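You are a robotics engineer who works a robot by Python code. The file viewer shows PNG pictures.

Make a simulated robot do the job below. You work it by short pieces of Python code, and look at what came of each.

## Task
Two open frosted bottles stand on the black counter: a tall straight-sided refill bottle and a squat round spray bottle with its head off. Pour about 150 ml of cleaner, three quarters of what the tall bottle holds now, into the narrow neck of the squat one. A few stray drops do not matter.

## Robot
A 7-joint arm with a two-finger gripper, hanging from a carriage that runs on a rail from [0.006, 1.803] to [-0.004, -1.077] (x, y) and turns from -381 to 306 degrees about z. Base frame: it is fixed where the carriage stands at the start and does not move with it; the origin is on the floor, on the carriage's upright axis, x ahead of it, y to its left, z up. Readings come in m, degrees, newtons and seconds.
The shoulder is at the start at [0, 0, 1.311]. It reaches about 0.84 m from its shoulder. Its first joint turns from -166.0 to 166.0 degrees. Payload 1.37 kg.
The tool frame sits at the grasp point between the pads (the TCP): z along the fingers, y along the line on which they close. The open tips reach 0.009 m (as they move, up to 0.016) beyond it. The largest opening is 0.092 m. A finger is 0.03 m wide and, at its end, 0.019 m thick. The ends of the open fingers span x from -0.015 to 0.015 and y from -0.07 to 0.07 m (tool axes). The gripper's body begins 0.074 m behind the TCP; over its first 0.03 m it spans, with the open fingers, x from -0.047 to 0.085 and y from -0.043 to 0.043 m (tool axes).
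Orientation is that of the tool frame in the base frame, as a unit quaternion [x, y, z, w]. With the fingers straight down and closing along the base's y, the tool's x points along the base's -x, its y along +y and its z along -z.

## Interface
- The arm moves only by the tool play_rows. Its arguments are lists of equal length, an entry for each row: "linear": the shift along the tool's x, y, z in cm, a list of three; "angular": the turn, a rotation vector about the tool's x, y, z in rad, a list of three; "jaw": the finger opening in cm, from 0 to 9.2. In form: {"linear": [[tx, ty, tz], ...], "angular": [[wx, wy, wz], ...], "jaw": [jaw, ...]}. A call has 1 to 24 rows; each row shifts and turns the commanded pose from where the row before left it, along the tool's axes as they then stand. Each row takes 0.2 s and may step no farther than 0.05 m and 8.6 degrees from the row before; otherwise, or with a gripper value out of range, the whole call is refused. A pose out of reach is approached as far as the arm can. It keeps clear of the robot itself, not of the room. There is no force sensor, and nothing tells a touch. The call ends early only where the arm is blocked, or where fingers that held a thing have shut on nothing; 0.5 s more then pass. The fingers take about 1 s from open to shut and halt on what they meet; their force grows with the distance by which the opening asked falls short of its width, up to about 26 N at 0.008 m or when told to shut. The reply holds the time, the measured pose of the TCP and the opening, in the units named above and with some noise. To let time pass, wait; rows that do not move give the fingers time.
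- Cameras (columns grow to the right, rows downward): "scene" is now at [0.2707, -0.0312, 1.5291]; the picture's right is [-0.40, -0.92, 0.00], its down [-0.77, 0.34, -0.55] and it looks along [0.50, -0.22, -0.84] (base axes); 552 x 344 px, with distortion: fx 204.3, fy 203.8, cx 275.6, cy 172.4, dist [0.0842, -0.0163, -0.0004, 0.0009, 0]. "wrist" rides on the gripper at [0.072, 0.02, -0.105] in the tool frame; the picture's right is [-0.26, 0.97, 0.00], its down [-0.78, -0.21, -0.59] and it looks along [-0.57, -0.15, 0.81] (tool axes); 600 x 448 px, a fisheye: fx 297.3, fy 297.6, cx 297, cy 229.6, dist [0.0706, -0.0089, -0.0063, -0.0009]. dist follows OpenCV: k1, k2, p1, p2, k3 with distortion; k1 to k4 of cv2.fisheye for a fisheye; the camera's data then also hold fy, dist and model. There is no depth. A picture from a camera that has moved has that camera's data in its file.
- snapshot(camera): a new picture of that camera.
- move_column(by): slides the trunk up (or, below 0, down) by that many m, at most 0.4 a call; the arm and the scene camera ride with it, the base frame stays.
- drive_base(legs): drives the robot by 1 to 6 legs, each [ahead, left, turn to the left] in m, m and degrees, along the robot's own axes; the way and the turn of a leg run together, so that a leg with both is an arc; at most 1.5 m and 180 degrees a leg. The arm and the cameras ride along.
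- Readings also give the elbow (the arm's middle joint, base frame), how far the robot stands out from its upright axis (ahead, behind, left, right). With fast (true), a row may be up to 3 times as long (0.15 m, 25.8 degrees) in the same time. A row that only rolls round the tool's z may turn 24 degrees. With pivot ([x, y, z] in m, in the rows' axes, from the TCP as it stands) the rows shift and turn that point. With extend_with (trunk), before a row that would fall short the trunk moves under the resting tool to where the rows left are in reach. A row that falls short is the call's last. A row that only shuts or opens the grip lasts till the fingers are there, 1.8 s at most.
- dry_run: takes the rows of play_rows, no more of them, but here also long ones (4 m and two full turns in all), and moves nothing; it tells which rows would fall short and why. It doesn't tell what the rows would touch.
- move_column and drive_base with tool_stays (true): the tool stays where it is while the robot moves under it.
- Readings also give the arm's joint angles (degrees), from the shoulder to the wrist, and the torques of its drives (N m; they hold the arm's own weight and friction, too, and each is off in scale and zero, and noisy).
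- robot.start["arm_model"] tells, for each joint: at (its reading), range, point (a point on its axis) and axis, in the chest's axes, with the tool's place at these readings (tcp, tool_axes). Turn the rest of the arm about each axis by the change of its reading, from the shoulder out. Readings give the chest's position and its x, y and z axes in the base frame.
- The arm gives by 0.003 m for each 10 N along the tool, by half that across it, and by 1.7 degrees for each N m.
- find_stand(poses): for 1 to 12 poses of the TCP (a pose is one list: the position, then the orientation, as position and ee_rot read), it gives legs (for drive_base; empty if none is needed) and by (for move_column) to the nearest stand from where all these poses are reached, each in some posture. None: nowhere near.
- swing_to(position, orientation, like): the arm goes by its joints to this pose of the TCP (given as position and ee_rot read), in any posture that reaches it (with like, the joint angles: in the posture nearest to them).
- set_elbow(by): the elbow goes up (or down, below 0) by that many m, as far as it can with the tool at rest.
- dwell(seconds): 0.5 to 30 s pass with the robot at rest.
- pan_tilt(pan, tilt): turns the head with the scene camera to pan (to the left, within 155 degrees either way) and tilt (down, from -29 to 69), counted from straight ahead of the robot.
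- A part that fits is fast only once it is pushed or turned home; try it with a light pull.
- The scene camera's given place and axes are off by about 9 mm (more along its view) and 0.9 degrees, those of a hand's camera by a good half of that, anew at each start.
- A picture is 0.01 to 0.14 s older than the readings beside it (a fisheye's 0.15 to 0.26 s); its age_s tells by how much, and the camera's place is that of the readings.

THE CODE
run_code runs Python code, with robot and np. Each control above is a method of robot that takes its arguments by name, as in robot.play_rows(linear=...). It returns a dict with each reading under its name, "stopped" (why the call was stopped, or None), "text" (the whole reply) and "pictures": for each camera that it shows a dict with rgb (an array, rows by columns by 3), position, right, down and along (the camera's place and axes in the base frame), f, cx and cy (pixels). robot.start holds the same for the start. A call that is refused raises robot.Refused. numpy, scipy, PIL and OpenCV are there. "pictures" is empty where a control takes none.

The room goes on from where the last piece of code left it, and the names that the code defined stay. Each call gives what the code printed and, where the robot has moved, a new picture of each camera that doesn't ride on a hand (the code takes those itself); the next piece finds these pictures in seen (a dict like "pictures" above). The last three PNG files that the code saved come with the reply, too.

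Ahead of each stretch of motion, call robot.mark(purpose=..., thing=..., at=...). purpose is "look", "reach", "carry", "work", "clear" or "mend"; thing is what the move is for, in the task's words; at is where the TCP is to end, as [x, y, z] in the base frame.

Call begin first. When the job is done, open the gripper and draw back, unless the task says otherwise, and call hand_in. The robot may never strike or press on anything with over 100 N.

Request:
begin()

```text
The code runs in /workdir/runs/start0.
time: 0.0
position: [0.3185, -0.1704, 1.0004]
ee_rot: [0.0, 1.0, 0.0, 0.0]
width: 0.0916
joint angles: [18.5, -29.3, 90.4, 54.0, 0.0, -115.2, -18.5]
joint torques: [-0.59, 9.0, 13.67, 6.16, -0.95, -0.09, 0.01]
elbow: [0.0755, -0.0226, 1.1314]
trunk travel left (down, up): [-0.35, 0.31]
robot x, y, heading: [-0.0024, -0.0042, -0.2]
stands out: [0.384, 0.151, 0.1, 0.241]
chest position: [-0.0006, -0.0004, 1.3121]
chest axes: [[1.0, 0.0, 0.0], [0.0, 1.0, 0.0], [0.0, 0.0, 1.0]]
head pan, tilt: [-23.8, 56.8]
at 0 s; pictures: scene
```

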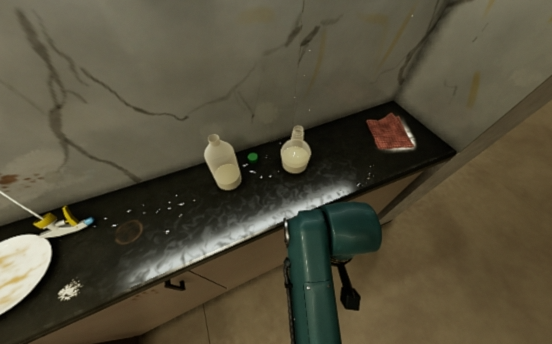

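```python
import cv2, json
from PIL import Image
print(robot.start.keys())
print(robot.start['arm_model'])
s=robot.snapshot(camera='scene'); w=robot.snapshot(camera='wrist')
print(s['text'])
for p in (s['pictures']['scene'],w['pictures']['wrist']):
    print({k:v for k,v in p.items() if k!='rgb'})
S0=s['pictures']['scene'];W0=w['pictures']['wrist']
def save(a,name,crop=None,z=2):
    if crop: a=a[crop[1]:crop[3],crop[0]:crop[2]]
    Image.fromarray(cv2.resize(a,None,fx=z,fy=z,interpolation=cv2.INTER_CUBIC)).save(name)
save(S0['rgb'],'s0.png',z=2);save(S0['rgb'],'s0c.png',(180,110,340,210),7);save(W0['rgb'],'w0.png')
```

```text
dict_keys(['stopped', 'text', 'time', 'position', 'ee_rot', 'width', 'joint angles', 'joint torques', 'elbow', 'trunk travel left (down, up)', 'robot x, y, heading', 'stands out', 'chest position', 'chest axes', 'head pan, tilt', 'pictures', 'arm_model'])
{'at': [18.51, -29.29, 90.44, 54.01, 0.0, -115.16, -18.51], 'range': [[-164.0, 164.0], [-66.0, 124.0], [-26.0, 95.0], [2.0, 147.0], [-164.0, 164.0], [-115.0, 115.0], [-172.0, 172.0]], 'point': [[0.0, 0.0, 0.0983], [0.0, 0.0, 0.0], [-0.0723, 0.0242, -0.1359], [0.0732, -0.0245, -0.1804], [0.1673, -0.056, -0.1725], [0.3181, -0.1702, -0.0883], [0.3181, -0.1702, -0.1583]], 'axis': [[0.0, 0.0, -1.0], [-0.3174, -0.9483, 0.0], [-0.3174, -0.9483, 0.0], [-0.3174, -0.9483, 0.0], [0.8583, -0.2873, 0.4252], [-0.3174, -0.9483, 0.0], [-0.0001, 0.0, -1.0]], 'slides': [False, False, False, False, False, False, False], 'tcp': [0.3181, -0.1702, -0.3113], 'tool_axes': [[-1.0, 0.0, 0.0001], [0.0, 1.0, 0.0], [-0.0001, 0.0, -1.0]]}
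taken
{'position': array([ 0.2707, -0.0312,  1.5291]), 'right': array([-0.4029, -0.9153,  0.    ]), 'down': array([-0.7655,  0.337 , -0.5481]), 'along': array([ 0.5017, -0.2208, -0.8364]), 'f': 204.3, 'cx': 275.6, 'cy': 172.4, 'fy': 203.8, 'dist': array([ 0.0842, -0.0163, -0.0004,  0.0009,  0.    ]), 'model': 'radial', 'age_s': 0.025}
{'position': array([ 0.2458, -0.1494,  1.1046]), 'right': array([0.2618, 0.9651, 0.0012]), 'down': array([ 0.7795, -0.2122,  0.5893]), 'along': array([ 0.569 , -0.1534, -0.8079]), 'f': 297.3, 'cx': 297.0, 'cy': 229.6, 'fy': 297.6, 'dist': array([ 0.0706, -0.0089, -0.0063, -0.0009]), 'model': 'fisheye', 'age_s': 0.201}
at 0 s; pictures: s0.png, s0c.png, w0.png
```

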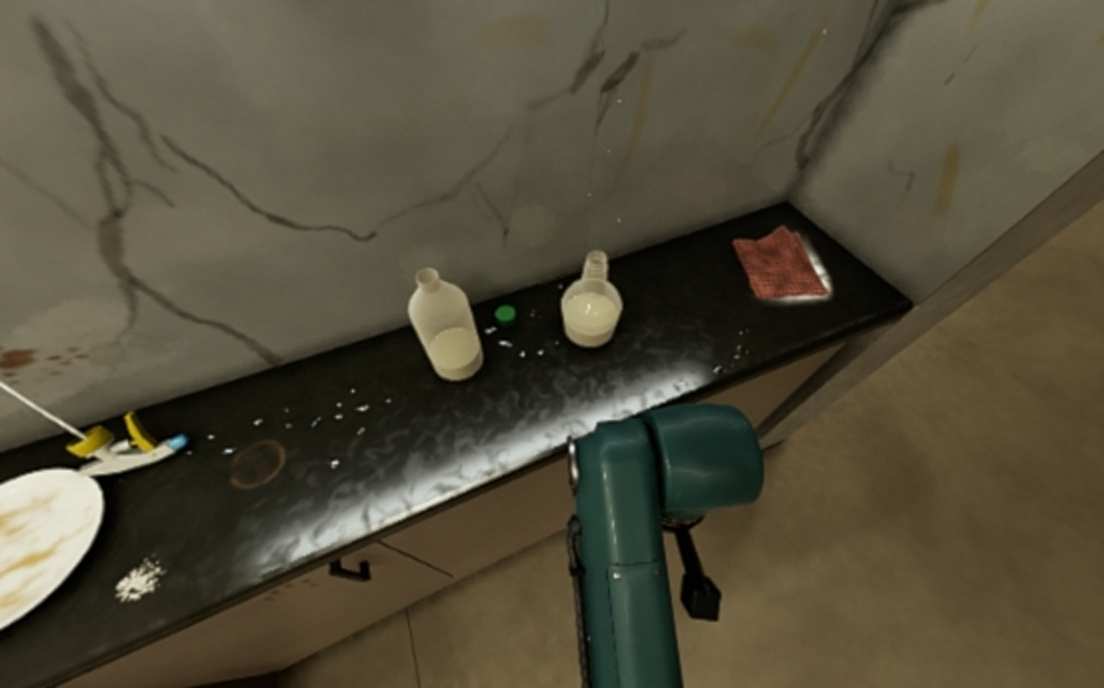

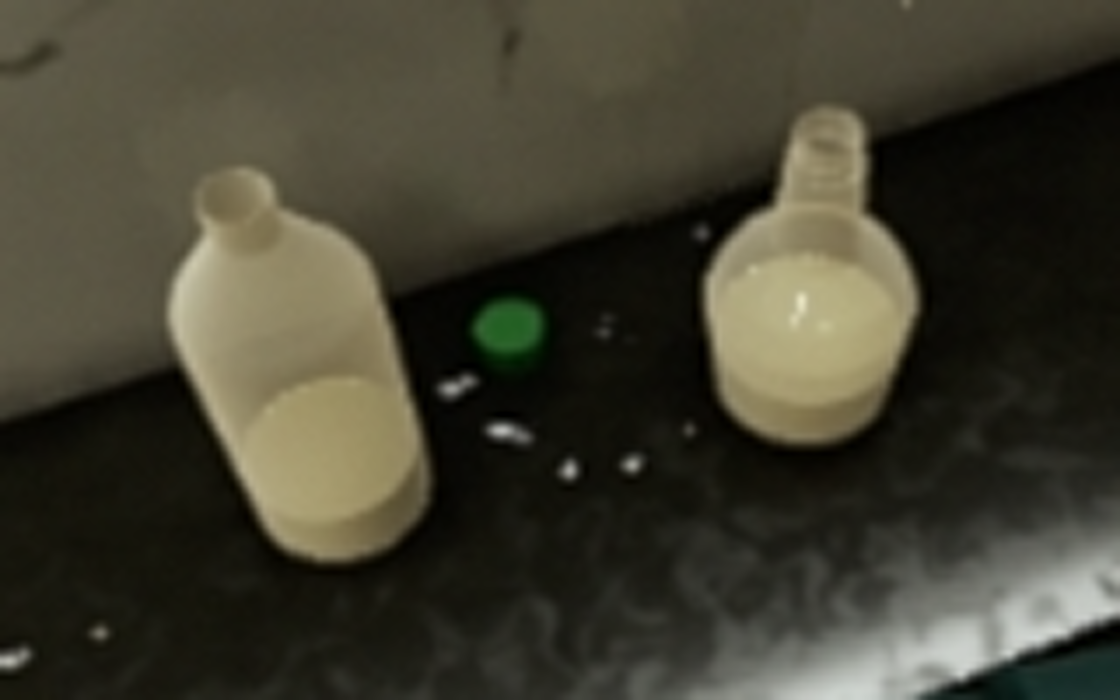

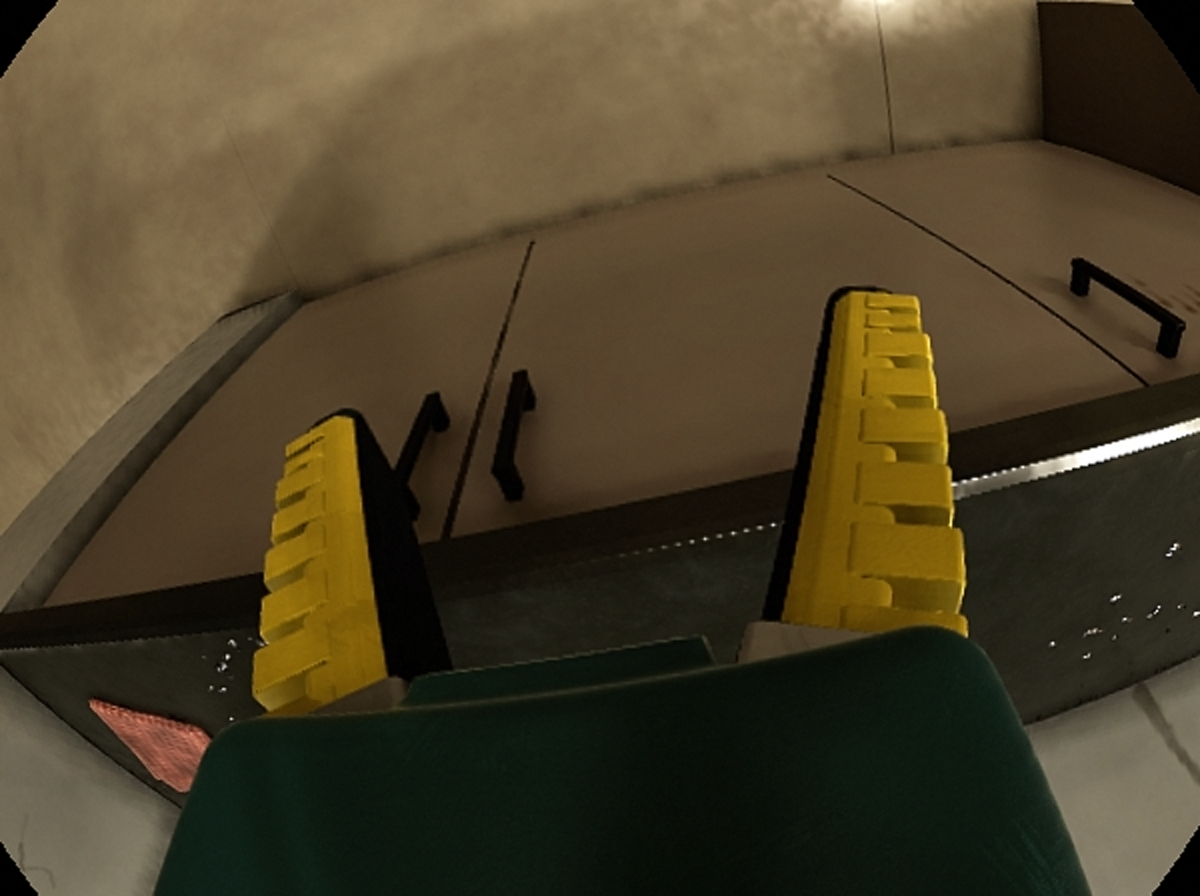

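```python
from scipy.spatial.transform import Rotation as Rot
def avg(cam,n=8):
    ps=[robot.snapshot(camera=cam)['pictures'][cam] for _ in range(n)]
    p=dict(ps[-1]); p['rgbf']=np.mean([q['rgb'].astype(np.float32) for q in ps],0); p['rgb']=np.clip(p['rgbf']+.5,0,255).astype(np.uint8)
    for k in ('position','right','down','along'): p[k]=np.mean([q[k] for q in ps],0)
    return p
def KK(p): return np.array([[p['f'],0,p['cx']],[0,p['fy'],p['cy']],[0,0,1.]])
def RR(p):
    M=np.array([p['right'],p['down'],p['along']]).T
    u,_,vt=np.linalg.svd(M); return u@vt
def ray(p,uv):
    uv=np.array(uv,float).reshape(-1,1,2)
    if p['model']=='fisheye':
        xd=(uv[:,0,0]-p['cx'])/p['f']; yd=(uv[:,0,1]-p['cy'])/p['fy']; td=np.hypot(xd,yd); t=td.copy(); k=p['dist']
        for _ in range(30): t=td/(1+k[0]*t**2+k[1]*t**4+k[2]*t**6+k[3]*t**8)
        d=np.c_[np.sin(t)*xd/np.maximum(td,1e-9),np.sin(t)*yd/np.maximum(td,1e-9),np.cos(t)]
    else:
        n=cv2.undistortPointsIter(uv,KK(p),np.array(p['dist'],float),None,None,(3,100,1e-9))[:,0]
        d=np.c_[n,np.ones(len(n))]; d/=np.linalg.norm(d,axis=1)[:,None]
    return (d@RR(p).T).squeeze()
def proj(p,P):
    P=np.array(P,float).reshape(-1,3); c=(P-p['position'])@RR(p)
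    if p['model']=='fisheye':
        r=np.hypot(c[:,0],c[:,1]); t=np.arctan2(r,c[:,2]); k=p['dist']; td=t*(1+k[0]*t**2+k[1]*t**4+k[2]*t**6+k[3]*t**8)
        return np.c_[p['cx']+p['f']*td*c[:,0]/np.maximum(r,1e-12),p['cy']+p['fy']*td*c[:,1]/np.maximum(r,1e-12)].squeeze()
    return cv2.projectPoints(c,np.zeros(3),np.zeros(3),KK(p),np.array(p['dist'],float))[0].squeeze()
def onz(p,uv,z):
    d=ray(p,uv); return p['position']+d*((z-p['position'][2])/d[...,2])[...,None]
def tri(obs):
    A=np.zeros((3,3));b=np.zeros(3);L=[]
    for p,uv in obs:
        d=ray(p,uv);M=np.eye(3)-np.outer(d,d);A+=M;b+=M@p['position'];L.append((M,p['position']))
    X=np.linalg.solve(A,b); return X,[np.linalg.norm(M@(X-o)) for M,o in L]
def grid(p,name,crop,z,gam=1.0,step=10,pts=None,lines=None):
    a=p['rgbf'] if 'rgbf' in p else p['rgb'].astype(np.float32)
    a=a[crop[1]:crop[3],crop[0]:crop[2]]
    a=cv2.resize(a,None,fx=z,fy=z,interpolation=cv2.INTER_CUBIC)
    a=(255*(np.clip(a,0,255)/255)**gam).astype(np.uint8).copy()
    T=lambda q:(int(round((q[0]-crop[0]+.5)*z-.5)),int(round((q[1]-crop[1]+.5)*z-.5)))
    for x in range(-(-crop[0]//step)*step,crop[2],step):
        X=T((x,0))[0]; cv2.line(a,(X,0),(X,8),(0,255,255),1); cv2.putText(a,str(x),(X-12,20),0,.4,(0,255,255),1)
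    for y in range(-(-crop[1]//step)*step,crop[3],step):
        Y=T((0,y))[1]; cv2.line(a,(0,Y),(8,Y),(0,255,255),1); cv2.putText(a,str(y),(10,Y+4),0,.4,(0,255,255),1)
        for x in range(-(-crop[0]//step)*step,crop[2],step): cv2.circle(a,T((x,y)),1,(0,255,255),-1)
    if pts is not None:
        for q in np.array(pts).reshape(-1,2): cv2.circle(a,T(q),1,(255,0,0),-1)
    if lines is not None:
        for l in lines: cv2.polylines(a,[np.array([T(q) for q in l],np.int32)],False,(255,0,0),1,cv2.LINE_AA)
    Image.fromarray(a).save(name)
np.set_printoptions(precision=4,suppress=True,linewidth=150)
S0=avg('scene',10);W0=avg('wrist',5)
grid(S0,'a.png',(340,90,470,200),8,.7)
grid(W0,'b.png',(0,290,150,410),7,.7)
grid(S0,'c.png',(195,118,320,198),10,1)
```

```text
at 0 s; pictures: a.png, b.png, c.png
```

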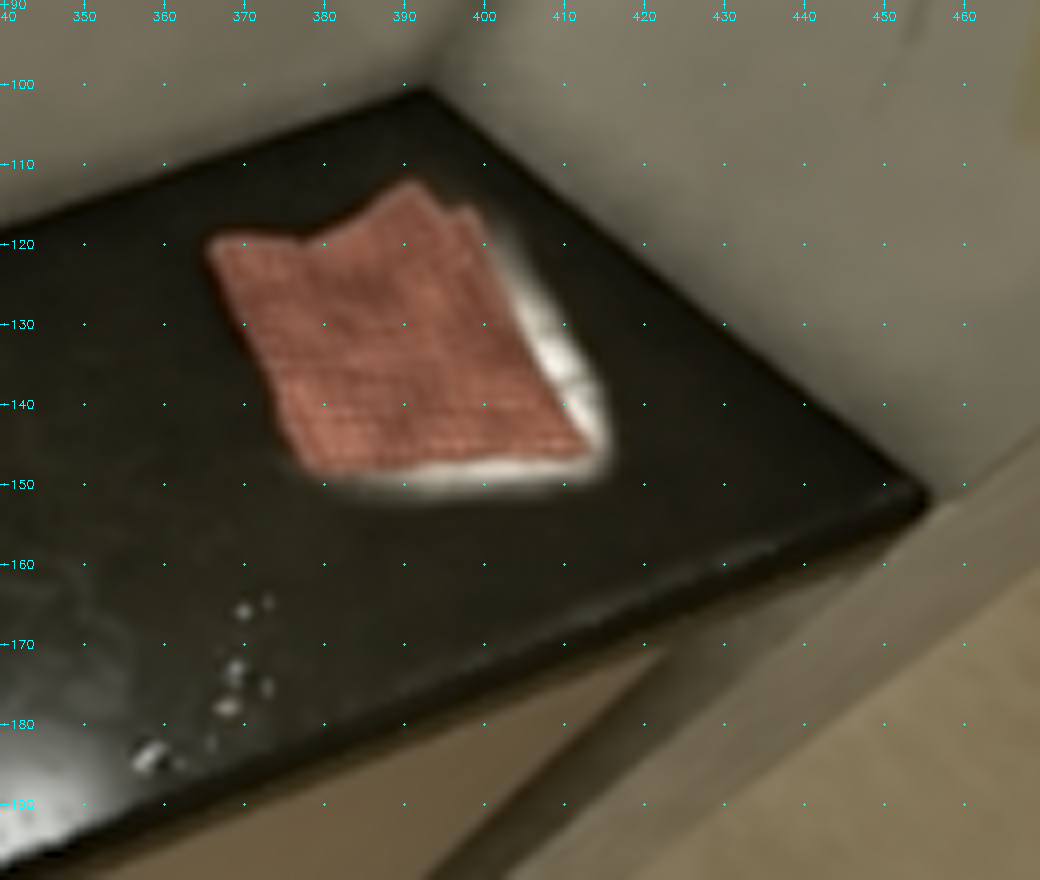

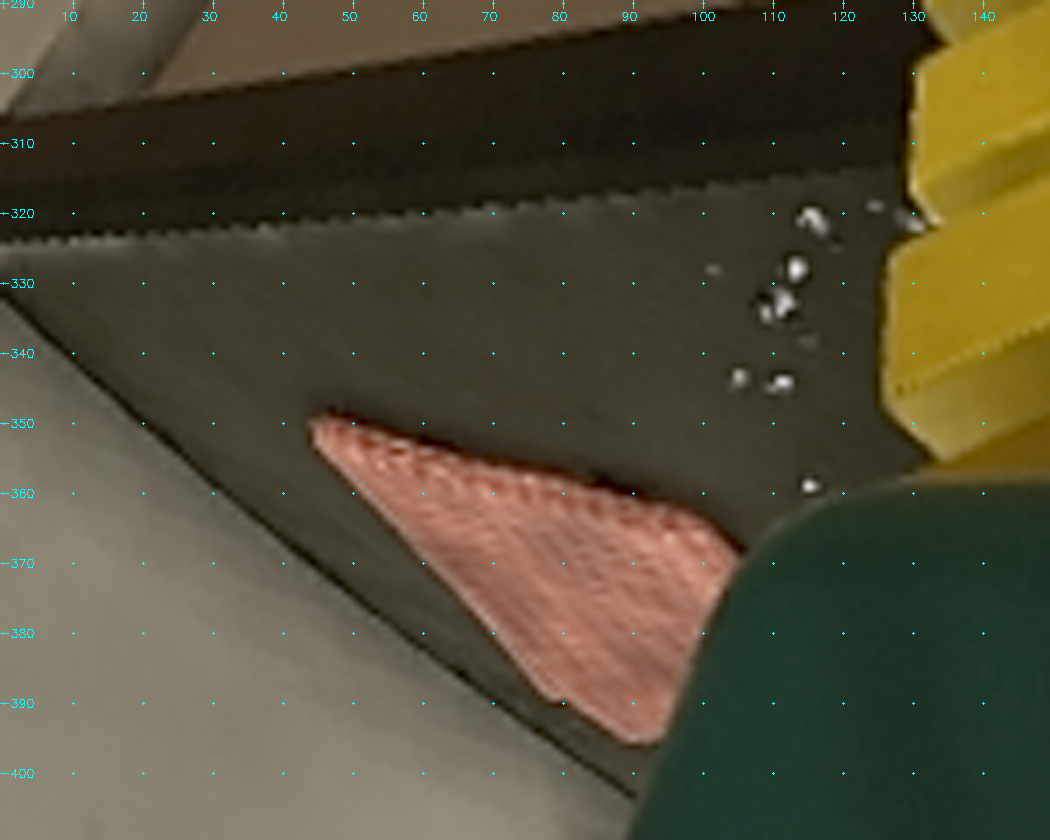

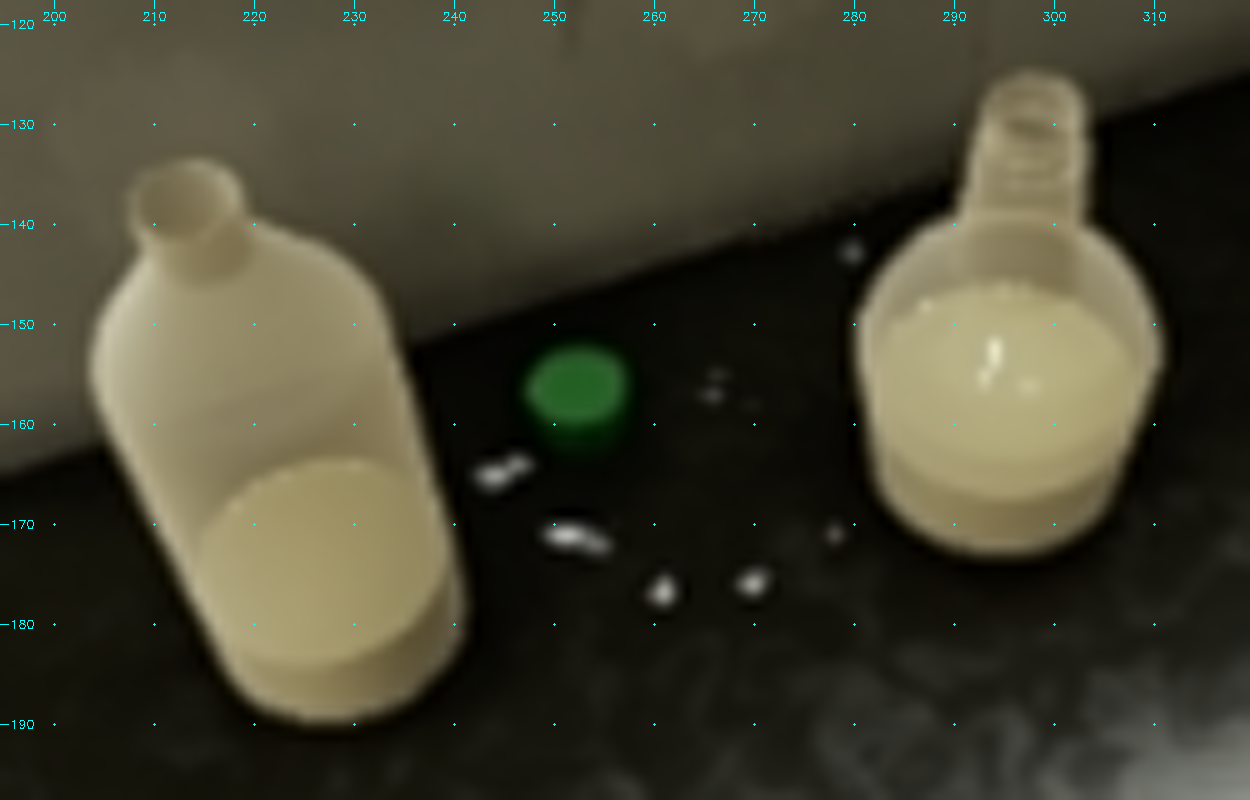

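```python
for a,b in [((413.5,146),(44.5,350)),((378,148.5),(100,364)),((391,112),(91,395.5)),((368,177.8),(113.3,328)),((370,165.8),(111.2,344.2)),((373,164.8),(105,343.3)),((369,173),(111.5,332.5)),((373,175.3),(101.3,328))]:
    print(tri([(S0,a),(W0,b)]))
grid(S0,'a.png',(90,180,230,300),8,.7)
grid(W0,'b.png',(480,120,600,370),5,.7)
```

```text
(array([ 0.5499, -0.7473,  0.889 ]), [np.float64(0.00021490306171831542), np.float64(0.000214903061718205)])
(array([ 0.5958, -0.6172,  0.8884]), [np.float64(0.0008668675366074338), np.float64(0.0008668675366074023)])
(array([ 0.7442, -0.8016,  0.8888]), [np.float64(0.0018919304332785966), np.float64(0.0018919304332788694)])
(array([ 0.5008, -0.4984,  0.885 ]), [np.float64(0.001695750740976312), np.float64(0.0016957507409761357)])
(array([ 0.5417, -0.5396,  0.8841]), [np.float64(0.0012520364528725658), np.float64(0.001252036452872678)])
(array([ 0.5415, -0.5549,  0.882 ]), [np.float64(0.0006271001185480112), np.float64(0.0006271001185479941)])
(array([ 0.5181, -0.5198,  0.8793]), [np.float64(0.0008704317965503279), np.float64(0.0008704317965505314)])
(array([ 0.5021, -0.5249,  0.8827]), [np.float64(0.000312787807313603), np.float64(0.0003127878073135568)])
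at 0 s; pictures: a.png, b.png
```

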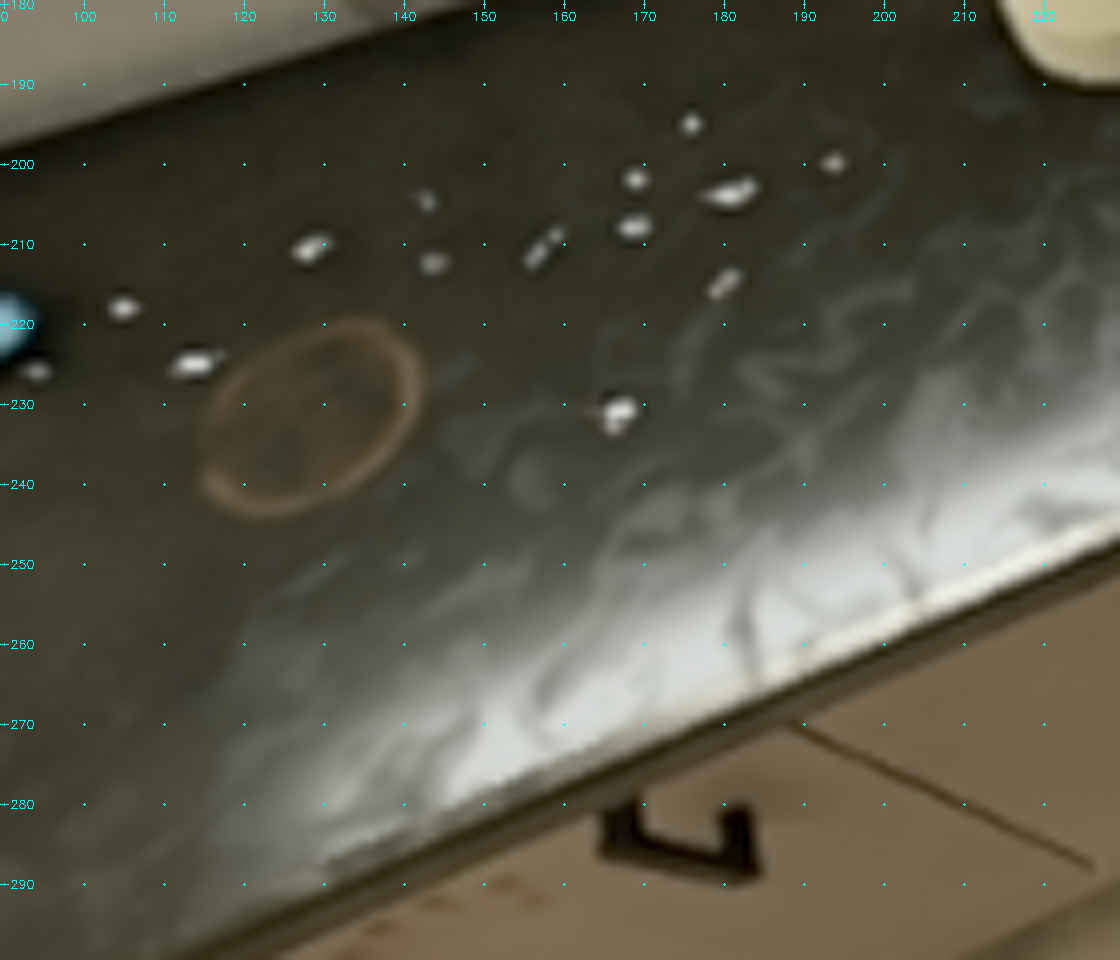

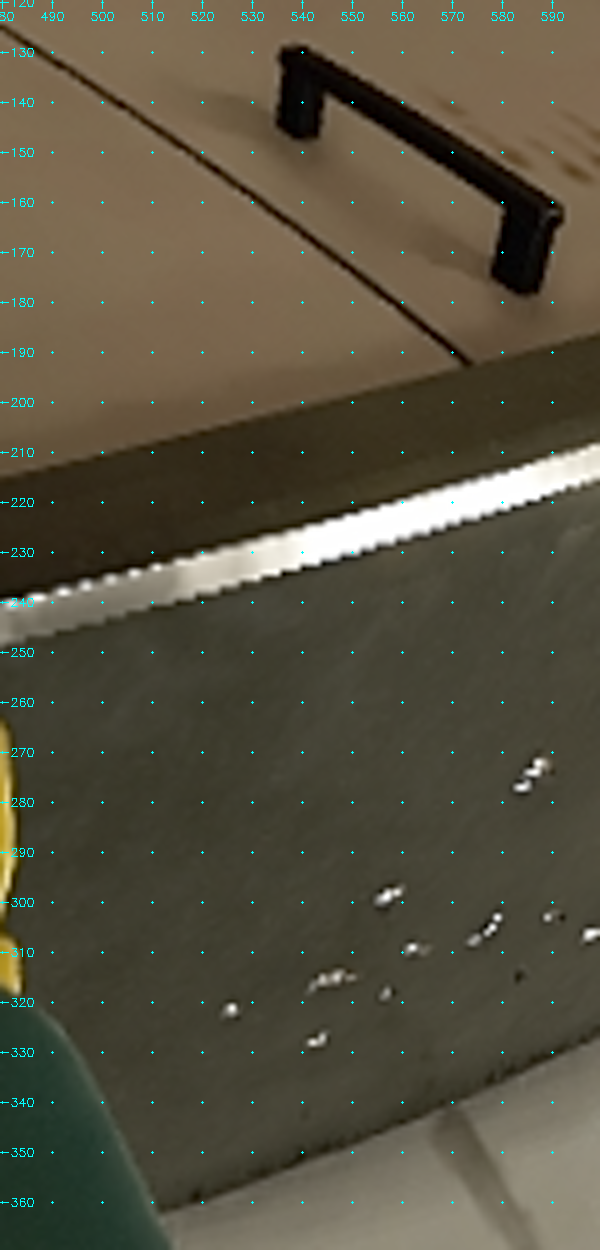

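```python
M0=[((193.7,199.8),(525.8,321.3)),((175.9,194.9),(543,327.7)),((169,201.8),(556.9,318)),((168.7,207.8),(562.3,309.1)),((180,214.9),(557,298.6)),((143.6,212.3),(589.5,302.8))]
for a,b in M0: print(tri([(S0,a),(W0,b)]))
for zc in (0.88,):
  print('front',onz(S0,[(130,287),(220,249),(400,175),(450,151)],zc))
  print('back',onz(S0,[(100,195),(240,150),(310,127),(393,100)],zc))
  print('tall base',onz(S0,[(228,179),(227,190.3),(241.3,178),(215,181)],zc))
  print('squat base',onz(S0,[(294.5,163.5),(294.5,173.2),(282,164),(307,164)],zc))
  print('cap',onz(S0,[(252.3,156)],zc+.02))
for z in (1.0,1.02,1.04,1.06,1.08,1.1,1.12): print(z,onz(S0,(213.2,137.7),z),onz(S0,(298,128.3),z))
```

```text
(array([0.6626, 0.1024, 0.8886]), [np.float64(0.0032999463676582096), np.float64(0.0032999463676580687)])
(array([0.7057, 0.1529, 0.8887]), [np.float64(0.0030850779965707433), np.float64(0.003085077996570956)])
(array([0.6887, 0.177 , 0.8888]), [np.float64(0.0025853659774663987), np.float64(0.0025853659774663245)])
(array([0.6678, 0.1812, 0.8873]), [np.float64(0.0023969753471085186), np.float64(0.002396975347108338)])
(array([0.627 , 0.1519, 0.8882]), [np.float64(0.0024015237847335113), np.float64(0.0024015237847334813)])
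(array([0.6839, 0.2543, 0.8879]), [np.float64(0.0022972224884945354), np.float64(0.002297222488494442)])
front [[ 0.4807  0.3021  0.88  ]
 [ 0.4746  0.062   0.88  ]
 [ 0.466  -0.6148  0.88  ]
 [ 0.479  -0.8595  0.88  ]]
back [[ 0.8157  0.3794  0.88  ]
 [ 0.8188 -0.1137  0.88  ]
 [ 0.8186 -0.4381  0.88  ]
 [ 0.8122 -0.8771  0.88  ]]
tall base [[ 0.7043 -0.0293  0.88  ]
 [ 0.6598 -0.0126  0.88  ]
 [ 0.6886 -0.0756  0.88  ]
 [ 0.715   0.0164  0.88  ]]
squat base [[ 0.6684 -0.2869  0.88  ]
 [ 0.6279 -0.2666  0.88  ]
 [ 0.6859 -0.2413  0.88  ]
 [ 0.6466 -0.3303  0.88  ]]
cap [ 0.7543 -0.1452  0.9   ]
1.0 [ 0.806  -0.0316  1.    ] [ 0.7292 -0.3207  1.    ]
1.02 [ 0.7858 -0.0316  1.02  ] [ 0.7118 -0.3098  1.02  ]
1.04 [ 0.7655 -0.0316  1.04  ] [ 0.6945 -0.2988  1.04  ]
1.06 [ 0.7453 -0.0316  1.06  ] [ 0.6772 -0.2879  1.06  ]
1.08 [ 0.7251 -0.0316  1.08  ] [ 0.6599 -0.2769  1.08  ]
1.1 [ 0.7048 -0.0316  1.1   ] [ 0.6425 -0.266   1.1   ]
1.12 [ 0.6846 -0.0315  1.12  ] [ 0.6252 -0.2551  1.12  ]
at 0 s; pictures: none, as the robot has not moved
```

```python
from scipy.optimize import least_squares
AM=robot.start['arm_model']; q0=np.array(AM['at']); lo,hi=np.array(AM['range']).T
def fk(q,chest=np.array([0,0,1.312]),allp=False):
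    R=np.eye(3);t=np.zeros(3);pts=[]
    for i in range(7):
        a=np.array(AM['axis'][i]);a/=np.linalg.norm(a);p=np.array(AM['point'][i])
        pts.append(R@p+t+chest)
        Ri=Rot.from_rotvec(a*np.radians(q[i]-q0[i])).as_matrix()
        t=t+R@(p-Ri@p);R=R@Ri
    P=R@np.array(AM['tcp'])+t+chest; Rt=R@np.array(AM['tool_axes']).T
    return (P,Rt,np.array(pts)) if allp else (P,Rt)
def ik(P,Rt,qs,chest=np.array([0,0,1.312]),w=2e-5):
    def f(q):
        p,R=fk(q,chest); return np.r_[p-P,0.2*Rot.from_matrix(R@Rt.T).as_rotvec(),w*(q-qs)]
    r=least_squares(f,np.clip(qs,lo+.01,hi-.01),bounds=(lo,hi)); return r.x,np.linalg.norm(r.fun[:6])
Rup=np.array([[0,0,1],[0,-1,0],[1,0,0.]]).T
def ori(yaw=0,pitch=0,roll=0): return Rot.from_euler('ZYX',[yaw,pitch,roll],degrees=True).as_matrix()@Rup
rng=np.random.default_rng(0)
for cy in (0,-0.15,-0.3):
  for yaw in (-15,0,15):
    ch=np.array([0,cy,1.312]); print('base y',cy,'yaw',yaw)
    for j5,j6,j7 in [(90,-40,90),(-90,-40,-90),(90,40,90),(-90,40,-90)]:
        q,e=ik(np.array([.70,-.03,1.02]),ori(yaw),np.array([0,10,50,40,j5,j6,j7.]),ch)
        if e<1e-3:
            q2=q.copy()
            for s in np.linspace(0,1,6)[1:]:
                q2,e2=ik(np.array([.70,-.03,1.02])*(1-s)+s*np.array([.665,-.21,1.12]),ori(yaw,0,110*s),q2,ch)
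            print('  ',q.round(0),q2.round(0),round(e2,4))
```

```text
Traceback (most recent call last):
  File "code5", line 24
    q,e=ik(np.array([.70,-.03,1.02]),ori(yaw),np.array([0,10,50,40,j5,j6,j7.]),ch)
                                                                            ^
SyntaxError: invalid syntax
at 0 s; pictures: none, as the robot has not moved
```

```python
from scipy.optimize import least_squares
AM=robot.start['arm_model']; q0=np.array(AM['at']); lo,hi=np.array(AM['range']).T
def fk(q,chest=np.array([0,0,1.312]),allp=False):
    R=np.eye(3);t=np.zeros(3);pts=[]
    for i in range(7):
        a=np.array(AM['axis'][i]);a/=np.linalg.norm(a);p=np.array(AM['point'][i])
        pts.append(R@p+t+chest)
        Ri=Rot.from_rotvec(a*np.radians(q[i]-q0[i])).as_matrix()
        t=t+R@(p-Ri@p);R=R@Ri
    P=R@np.array(AM['tcp'])+t+chest; Rt=R@np.array(AM['tool_axes']).T
    return (P,Rt,np.array(pts)) if allp else (P,Rt)
def ik(P,Rt,qs,chest=np.array([0,0,1.312]),w=2e-5):
    def f(q):
        p,R=fk(q,chest); return np.r_[p-P,0.2*Rot.from_matrix(R@Rt.T).as_rotvec(),w*(q-qs)]
    r=least_squares(f,np.clip(qs,lo+.01,hi-.01),bounds=(lo,hi),max_nfev=60); return r.x,np.linalg.norm(r.fun[:6])
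Rup=np.array([[0,0,1],[0,-1,0],[1,0,0.]]).T
def ori(yaw=0,pitch=0,roll=0): return Rot.from_euler('ZYX',[yaw,pitch,roll],degrees=True).as_matrix()@Rup
for cy in (0,-0.15,-0.3):
  for yaw in (-15,0,15):
    ch=np.array([0,cy,1.312]); print('base y',cy,'yaw',yaw)
    for j5,j6,j7 in [(90,-40,90),(-90,-40,-90),(90,40,90),(-90,40,-90)]:
        q,e=ik(np.array([.70,-.03,1.02]),ori(yaw),np.array([0.,10,50,40,j5,j6,j7]),ch)
        if e<1e-3:
            q2=q.copy()
            for s in np.linspace(0,1,6)[1:]:
                q2,e2=ik(np.array([.70,-.03,1.02])*(1-s)+s*np.array([.665,-.21,1.12]),ori(yaw,0,110*s),q2,ch)
            print('  ',q.round(0),q2.round(0),round(e2,4))
```

```text
base y 0 yaw -15
   [-3. 15. 43. 33. 94. 18. 86.] [ 21.   9.  79.   2. 118.  -5. 172.] 0.0127
   [   2.   26.   16.   35. -134.  -19.  -44.] [ 19.  14.  39.  37. -90.   4.  20.] 0.0
   [-3. 15. 44. 31. 91. 18. 89.] [ 21.   9.  79.   2. 118.  -5. 172.] 0.0127
   [   2.   27.   14.   36. -134.  -19.  -45.] [ 19.  14.  39.  37. -88.   4.  18.] 0.0
base y 0 yaw 0
   [ 4. 12. 49. 29. 91. -4. 89.] [ 27.  16.  68.   2. 117. -26. 172.] 0.0344
   [ 3. 12. 48. 29. 86. -3. 94.] [ 27.  16.  68.   2. 117. -26. 172.] 0.0344
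base y 0 yaw 15
   [ 10.  18.  40.  32.  89. -25.  91.] [ 34.  93. -26.   2. 108. -57. 172.] 0.0253
   [   6.   28.   15.   30.  -55.   26. -128.] [ 29.  29.  45.   2. -76.  46.   1.] 0.0
   [ 10.  18.  39.  34.  88. -25.  93.] [ 34.  93. -26.   2. 108. -57. 172.] 0.0253
   [   6.   28.   17.   29.  -54.   26. -129.] [ 29.  29.  45.   2. -76.  46.   1.] 0.0
base y -0.15 yaw -15
   [-20.  30.  27.  32.  88.  35.  92.] [  7.   1.  53.  53. 155.  19. 134.] 0.0
   [ -17.   39.   10.   18. -122.  -38.  -52.] [ -2.  12.  29.  55. -70. -18.  -1.] 0.0
   [-20.  30.  28.  30.  88.  35.  93.] [  7.   0.  56.  50. 154.  18. 135.] 0.0
   [ -17.   40.    8.   20. -121.  -38.  -52.] [ -2.  13.  27.  57. -69. -19.  -2.] 0.0
base y -0.15 yaw 0
   [-14.  18.  40.  33.  93.  14.  86.] [ 10.  -1.  90.   2. 118.  -9. 172.] 0.0176
   [  -8.   29.   13.   36. -145.  -15.  -34.] [  10.    6.   43.   45. -108.   11.   38.] 0.0
   [-14.  18.  41.  31.  91.  14.  89.] [ 10.  -1.  90.   2. 118.  -9. 172.] 0.0176
   [  -8.   29.   11.   37. -145.  -15.  -35.] [  10.    6.   44.   44. -107.   10.   37.] 0.0
base y -0.15 yaw 15
   [-7. 17. 44. 29. 91. -8. 89.] [ 15.   6.  79.   2. 116. -29. 172.] 0.0402
   [ -14.   28.   11.   46.   -8.    6. -172.] [ 12.   5.  71.   2. -69.  29.  -4.] 0.0
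   [-8. 17. 43. 31. 87. -7. 93.] [ 15.   6.  79.   2. 116. -29. 172.] 0.0402
   [ -14.   27.   12.   45.   -8.    6. -172.] [ 12.   5.  71.   2. -69.  29.  -4.] 0.0
base y -0.3 yaw -15
base y -0.3 yaw 0
   [-31.  56.  -6.  31.  77.  32. 105.] [ -4.   2.  54.  49. 164.  15. 125.] 0.0001
   [-31.  57.  -6.  31.  77.  32. 106.] [ -4.   2.  54.  49. 164.  15. 125.] 0.0001
base y -0.3 yaw 15
   [-24.  38.  14.  38.  86.   9.  94.] [ -2.   1.  87.   2. 118. -11. 172.] 0.0209
   [-24.  38.  15.  36.  83.  10.  97.] [ -2.   1.  87.   2. 118. -11. 172.] 0.0209
at 0 s; pictures: none, as the robot has not moved
```

```python
def pose(r): return np.array(r['position']),Rot.from_quat(r['ee_rot']).as_matrix()
P_,R_=pose(robot.start)
print(R_.T@(W0['position']-P_)); print(R_.T@RR(W0))
CT=np.array([0.072,0.02,-0.105]); CR=R_.T@RR(W0)
def wcam(P,R):
    p=dict(W0);p['position']=P+R@CT;M=R@CR;p['right'],p['down'],p['along']=M.T;return p
keys=np.array([[.70,-.03,1.10],[.70,-.03,.885],[.665,-.283,1.07],[.665,-.283,.885]])
for P,o in [((.45,-.13,1.05),(5,15)),((.47,-.12,1.06),(5,10)),((.47,-.12,1.04),(10,15)),((.58,-.06,1.03),(15,0)),((.63,-.049,1.03),(15,0)),((.70,-.03,1.03),(15,0)),((.665,-.21,1.11),(0,0,90)),((.665,-.21,1.12),(0,0,110))]:
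    P=np.array(P);R=ori(*o)
    q,e=ik(P,R,np.array([10.,0,50,50,-50,26,-130+(o[2] if len(o)>2 else 0)]))
    print(P,o,q.round(0),round(e,4),proj(wcam(P,R),keys).round(0).tolist())
    print(fk(q,allp=True)[2][2:6].round(3).tolist())
print(w.keys())
```

```text
[ 0.0727  0.021  -0.1042]
[[-0.2618 -0.7795 -0.569 ]
 [ 0.9651 -0.2122 -0.1534]
 [-0.0012 -0.5893  0.8079]]
[ 0.45 -0.13  1.05] (5, 15) [  36.  -54.   85.   55. -108.   42.  -79.] 0.0 [[197.0, 28.0], [262.0, 172.0], [453.0, 11.0], [445.0, 158.0]]
[[-0.101, 0.074, 1.22], [-0.011, 0.008, 1.105], [0.062, -0.045, 1.064], [0.235, -0.149, 1.108]]
[ 0.47 -0.12  1.06] (5, 10) [ 31. -51.  86.  50. -99.  36. -87.] 0.0 [[212.0, 55.0], [274.0, 202.0], [470.0, 41.0], [460.0, 189.0]]
[[-0.105, 0.062, 1.215], [-0.004, 0.003, 1.105], [0.072, -0.043, 1.061], [0.251, -0.139, 1.099]]
[ 0.47 -0.12  1.04] (10, 15) [  35.  -45.   81.   50. -107.   45.  -81.] 0.0 [[216.0, 12.0], [279.0, 168.0], [495.0, 9.0], [475.0, 167.0]]
[[-0.091, 0.063, 1.202], [0.008, -0.005, 1.096], [0.082, -0.057, 1.055], [0.258, -0.157, 1.098]]
[ 0.58 -0.06  1.03] (15, 0) [  15.  -13.   55.   37.  -71.   32. -112.] 0.0 [[273.0, 47.0], [334.0, 266.0], [646.0, 73.0], [588.0, 281.0]]
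[[-0.035, 0.009, 1.16], [0.09, -0.024, 1.066], [0.171, -0.046, 1.013], [0.365, -0.118, 1.03]]
[ 0.63  -0.049  1.03 ] (15, 0) [  11.    0.   46.   30.  -66.   29. -117.] 0.0 [[262.0, 51.0], [337.0, 304.0], [702.0, 104.0], [617.0, 324.0]]
[[0.001, -0.0, 1.156], [0.136, -0.027, 1.075], [0.218, -0.043, 1.02], [0.415, -0.107, 1.03]]
[ 0.7  -0.03  1.03] (15, 0) [   6.   24.   27.   22.  -53.   27. -130.] 0.0 [[240.0, 60.0], [346.0, 375.0], [760.0, 178.0], [657.0, 393.0]]
[[0.064, -0.007, 1.17], [0.207, -0.022, 1.101], [0.286, -0.03, 1.04], [0.485, -0.088, 1.03]]
[ 0.665 -0.21   1.11 ] (0, 0, 90) [ 23.  15.  50.  16. -72.  25. -20.] 0.0 [[358.0, 356.0], [562.0, 300.0], [356.0, 20.0], [666.0, 31.0]]
[[0.038, -0.016, 1.162], [0.182, -0.078, 1.129], [0.262, -0.112, 1.081], [0.442, -0.21, 1.11]]
[ 0.665 -0.21   1.12 ] (0, 0, 110) [ 23.  15.  53.  15. -74.  24.   2.] 0.0 [[434.0, 330.0], [631.0, 215.0], [291.0, -5.0], [609.0, -103.0]]
[[0.037, -0.016, 1.161], [0.181, -0.078, 1.134], [0.262, -0.113, 1.088], [0.442, -0.21, 1.12]]
dict_keys(['stopped', 'text', 'taken', 'pictures'])
at 0 s; pictures: none, as the robot has not moved
```

```python
P1=np.array([.47,-.115,1.06]);R1=ori(6,8)
q1,e=ik(P1,R1,np.array([25.,-35,80,50,-80,35,-100]));print(q1,e)
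for s in np.linspace(0,1,9):
    P,R,pts=fk(q0*(1-s)+q1*s,allp=True);print(P,R[:,2],P+R@CT,pts[5])
```

```text
[ 29.5557 -51.2883  84.912   48.8338 -93.2047  35.2272 -91.7639] 7.77158896234249e-06
[ 0.3181 -0.1702  1.0007] [-0.0001  0.     -1.    ] [ 0.2461 -0.1502  1.1057] [ 0.3181 -0.1702  1.2237]
[ 0.3434 -0.2347  0.9983] [ 0.1635 -0.2726 -0.9481] [ 0.2541 -0.1946  1.0821] [ 0.3069 -0.174   1.2097]
[ 0.3626 -0.2931  1.0186] [ 0.2959 -0.5297 -0.7949] [ 0.2605 -0.243   1.0793] [ 0.2966 -0.175   1.1959]
[ 0.3815 -0.3312  1.0552] [ 0.4221 -0.707  -0.5675] [ 0.2694 -0.2831  1.097 ] [ 0.2873 -0.1736  1.1818]
[ 0.4047 -0.3399  1.0957] [ 0.5633 -0.7623 -0.3188] [ 0.2852 -0.3039  1.1278] [ 0.2791 -0.1699  1.1668]
[ 0.4327 -0.3166  1.1254] [ 0.7217 -0.683  -0.1126] [ 0.3097 -0.2984  1.1593] [ 0.2717 -0.1643  1.1505]
[ 0.4598 -0.2652  1.1318] [ 0.8744 -0.4852 -0.0032] [ 0.3395 -0.2659  1.178 ] [ 0.2648 -0.157   1.1325]
[ 0.476  -0.1943  1.1091] [ 0.9783 -0.2067 -0.0163] [ 0.3662 -0.2115  1.1742] [ 0.2579 -0.1482  1.1127]
[ 0.47  -0.115  1.06 ] [ 0.9848  0.1035 -0.1391] [ 0.3786 -0.1447  1.1459] [ 0.2504 -0.1381  1.091 ]
at 0 s; pictures: none, as the robot has not moved
```

```python
robot.mark(purpose='reach',thing='tall refill bottle',at=[0.70,-0.03,1.02])
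r=robot.swing_to(position=P1.tolist(),orientation=Rot.from_matrix(R1).as_quat().tolist(),like=q1.tolist())
print(r['text'])
r1=r;W1=avg('wrist',8);S1=avg('scene',8)
save(W1['rgb'],'w.png')
```

```text
time: 3.8
position: [0.4701, -0.1153, 1.0603]
ee_rot: [0.754, 0.038, 0.655, -0.033]
width: 0.0916
joint angles: [27.9, -56.2, 95.2, 38.6, -85.8, 33.5, -100.3]
joint torques: [0.03, 5.5, 14.0, 6.91, 0.43, 0.3, 0.07]
elbow: [-0.0041, 0.0043, 1.1291]
trunk travel left (down, up): [-0.35, 0.31]
robot x, y, heading: [-0.0024, -0.0042, -0.2]
stands out: [0.49, 0.198, 0.136, 0.186]
chest position: [-0.0, 0.0003, 1.3144]
chest axes: [[1.0, 0.0, 0.0], [0.0, 1.0, 0.0], [0.0, 0.0, 1.0]]
head pan, tilt: [-23.8, 56.8]
at 4 s; pictures: scene, w.png
```

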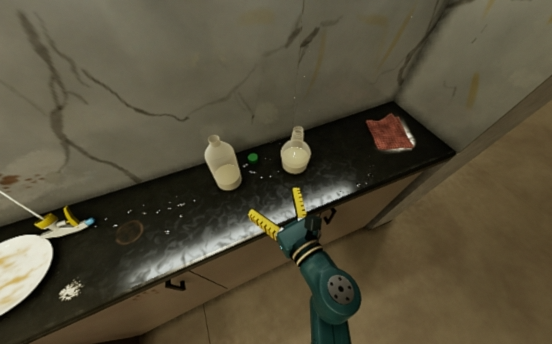

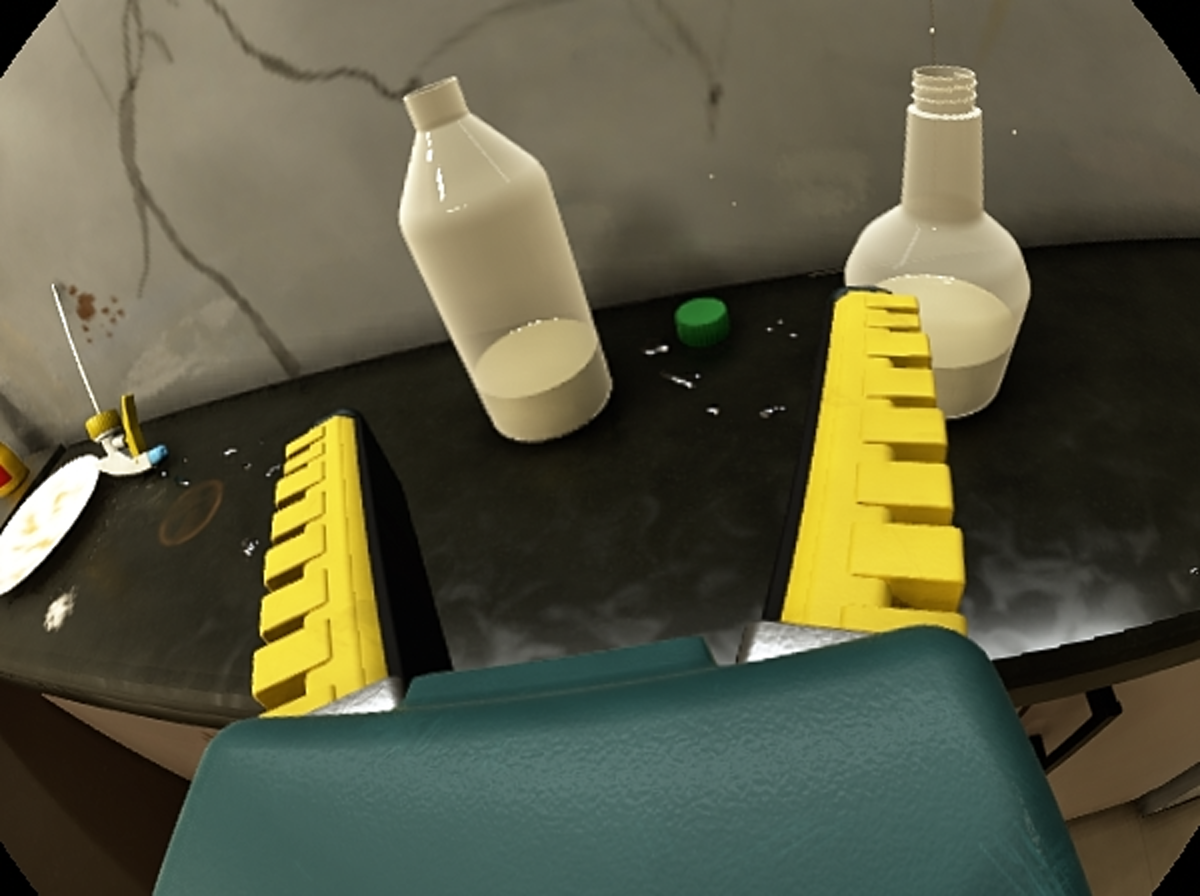

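```python
grid(W1,'a.png',(185,28,320,230),6)
grid(W1,'b.png',(405,22,530,220),6)
grid(W1,'c.png',(310,135,420,220),10)
print(S1['position'],W1['position'])
```

```text
[ 0.2707 -0.0311  1.532 ] [ 0.3788 -0.1436  1.1456]
at 4 s; pictures: a.png, b.png, c.png
```

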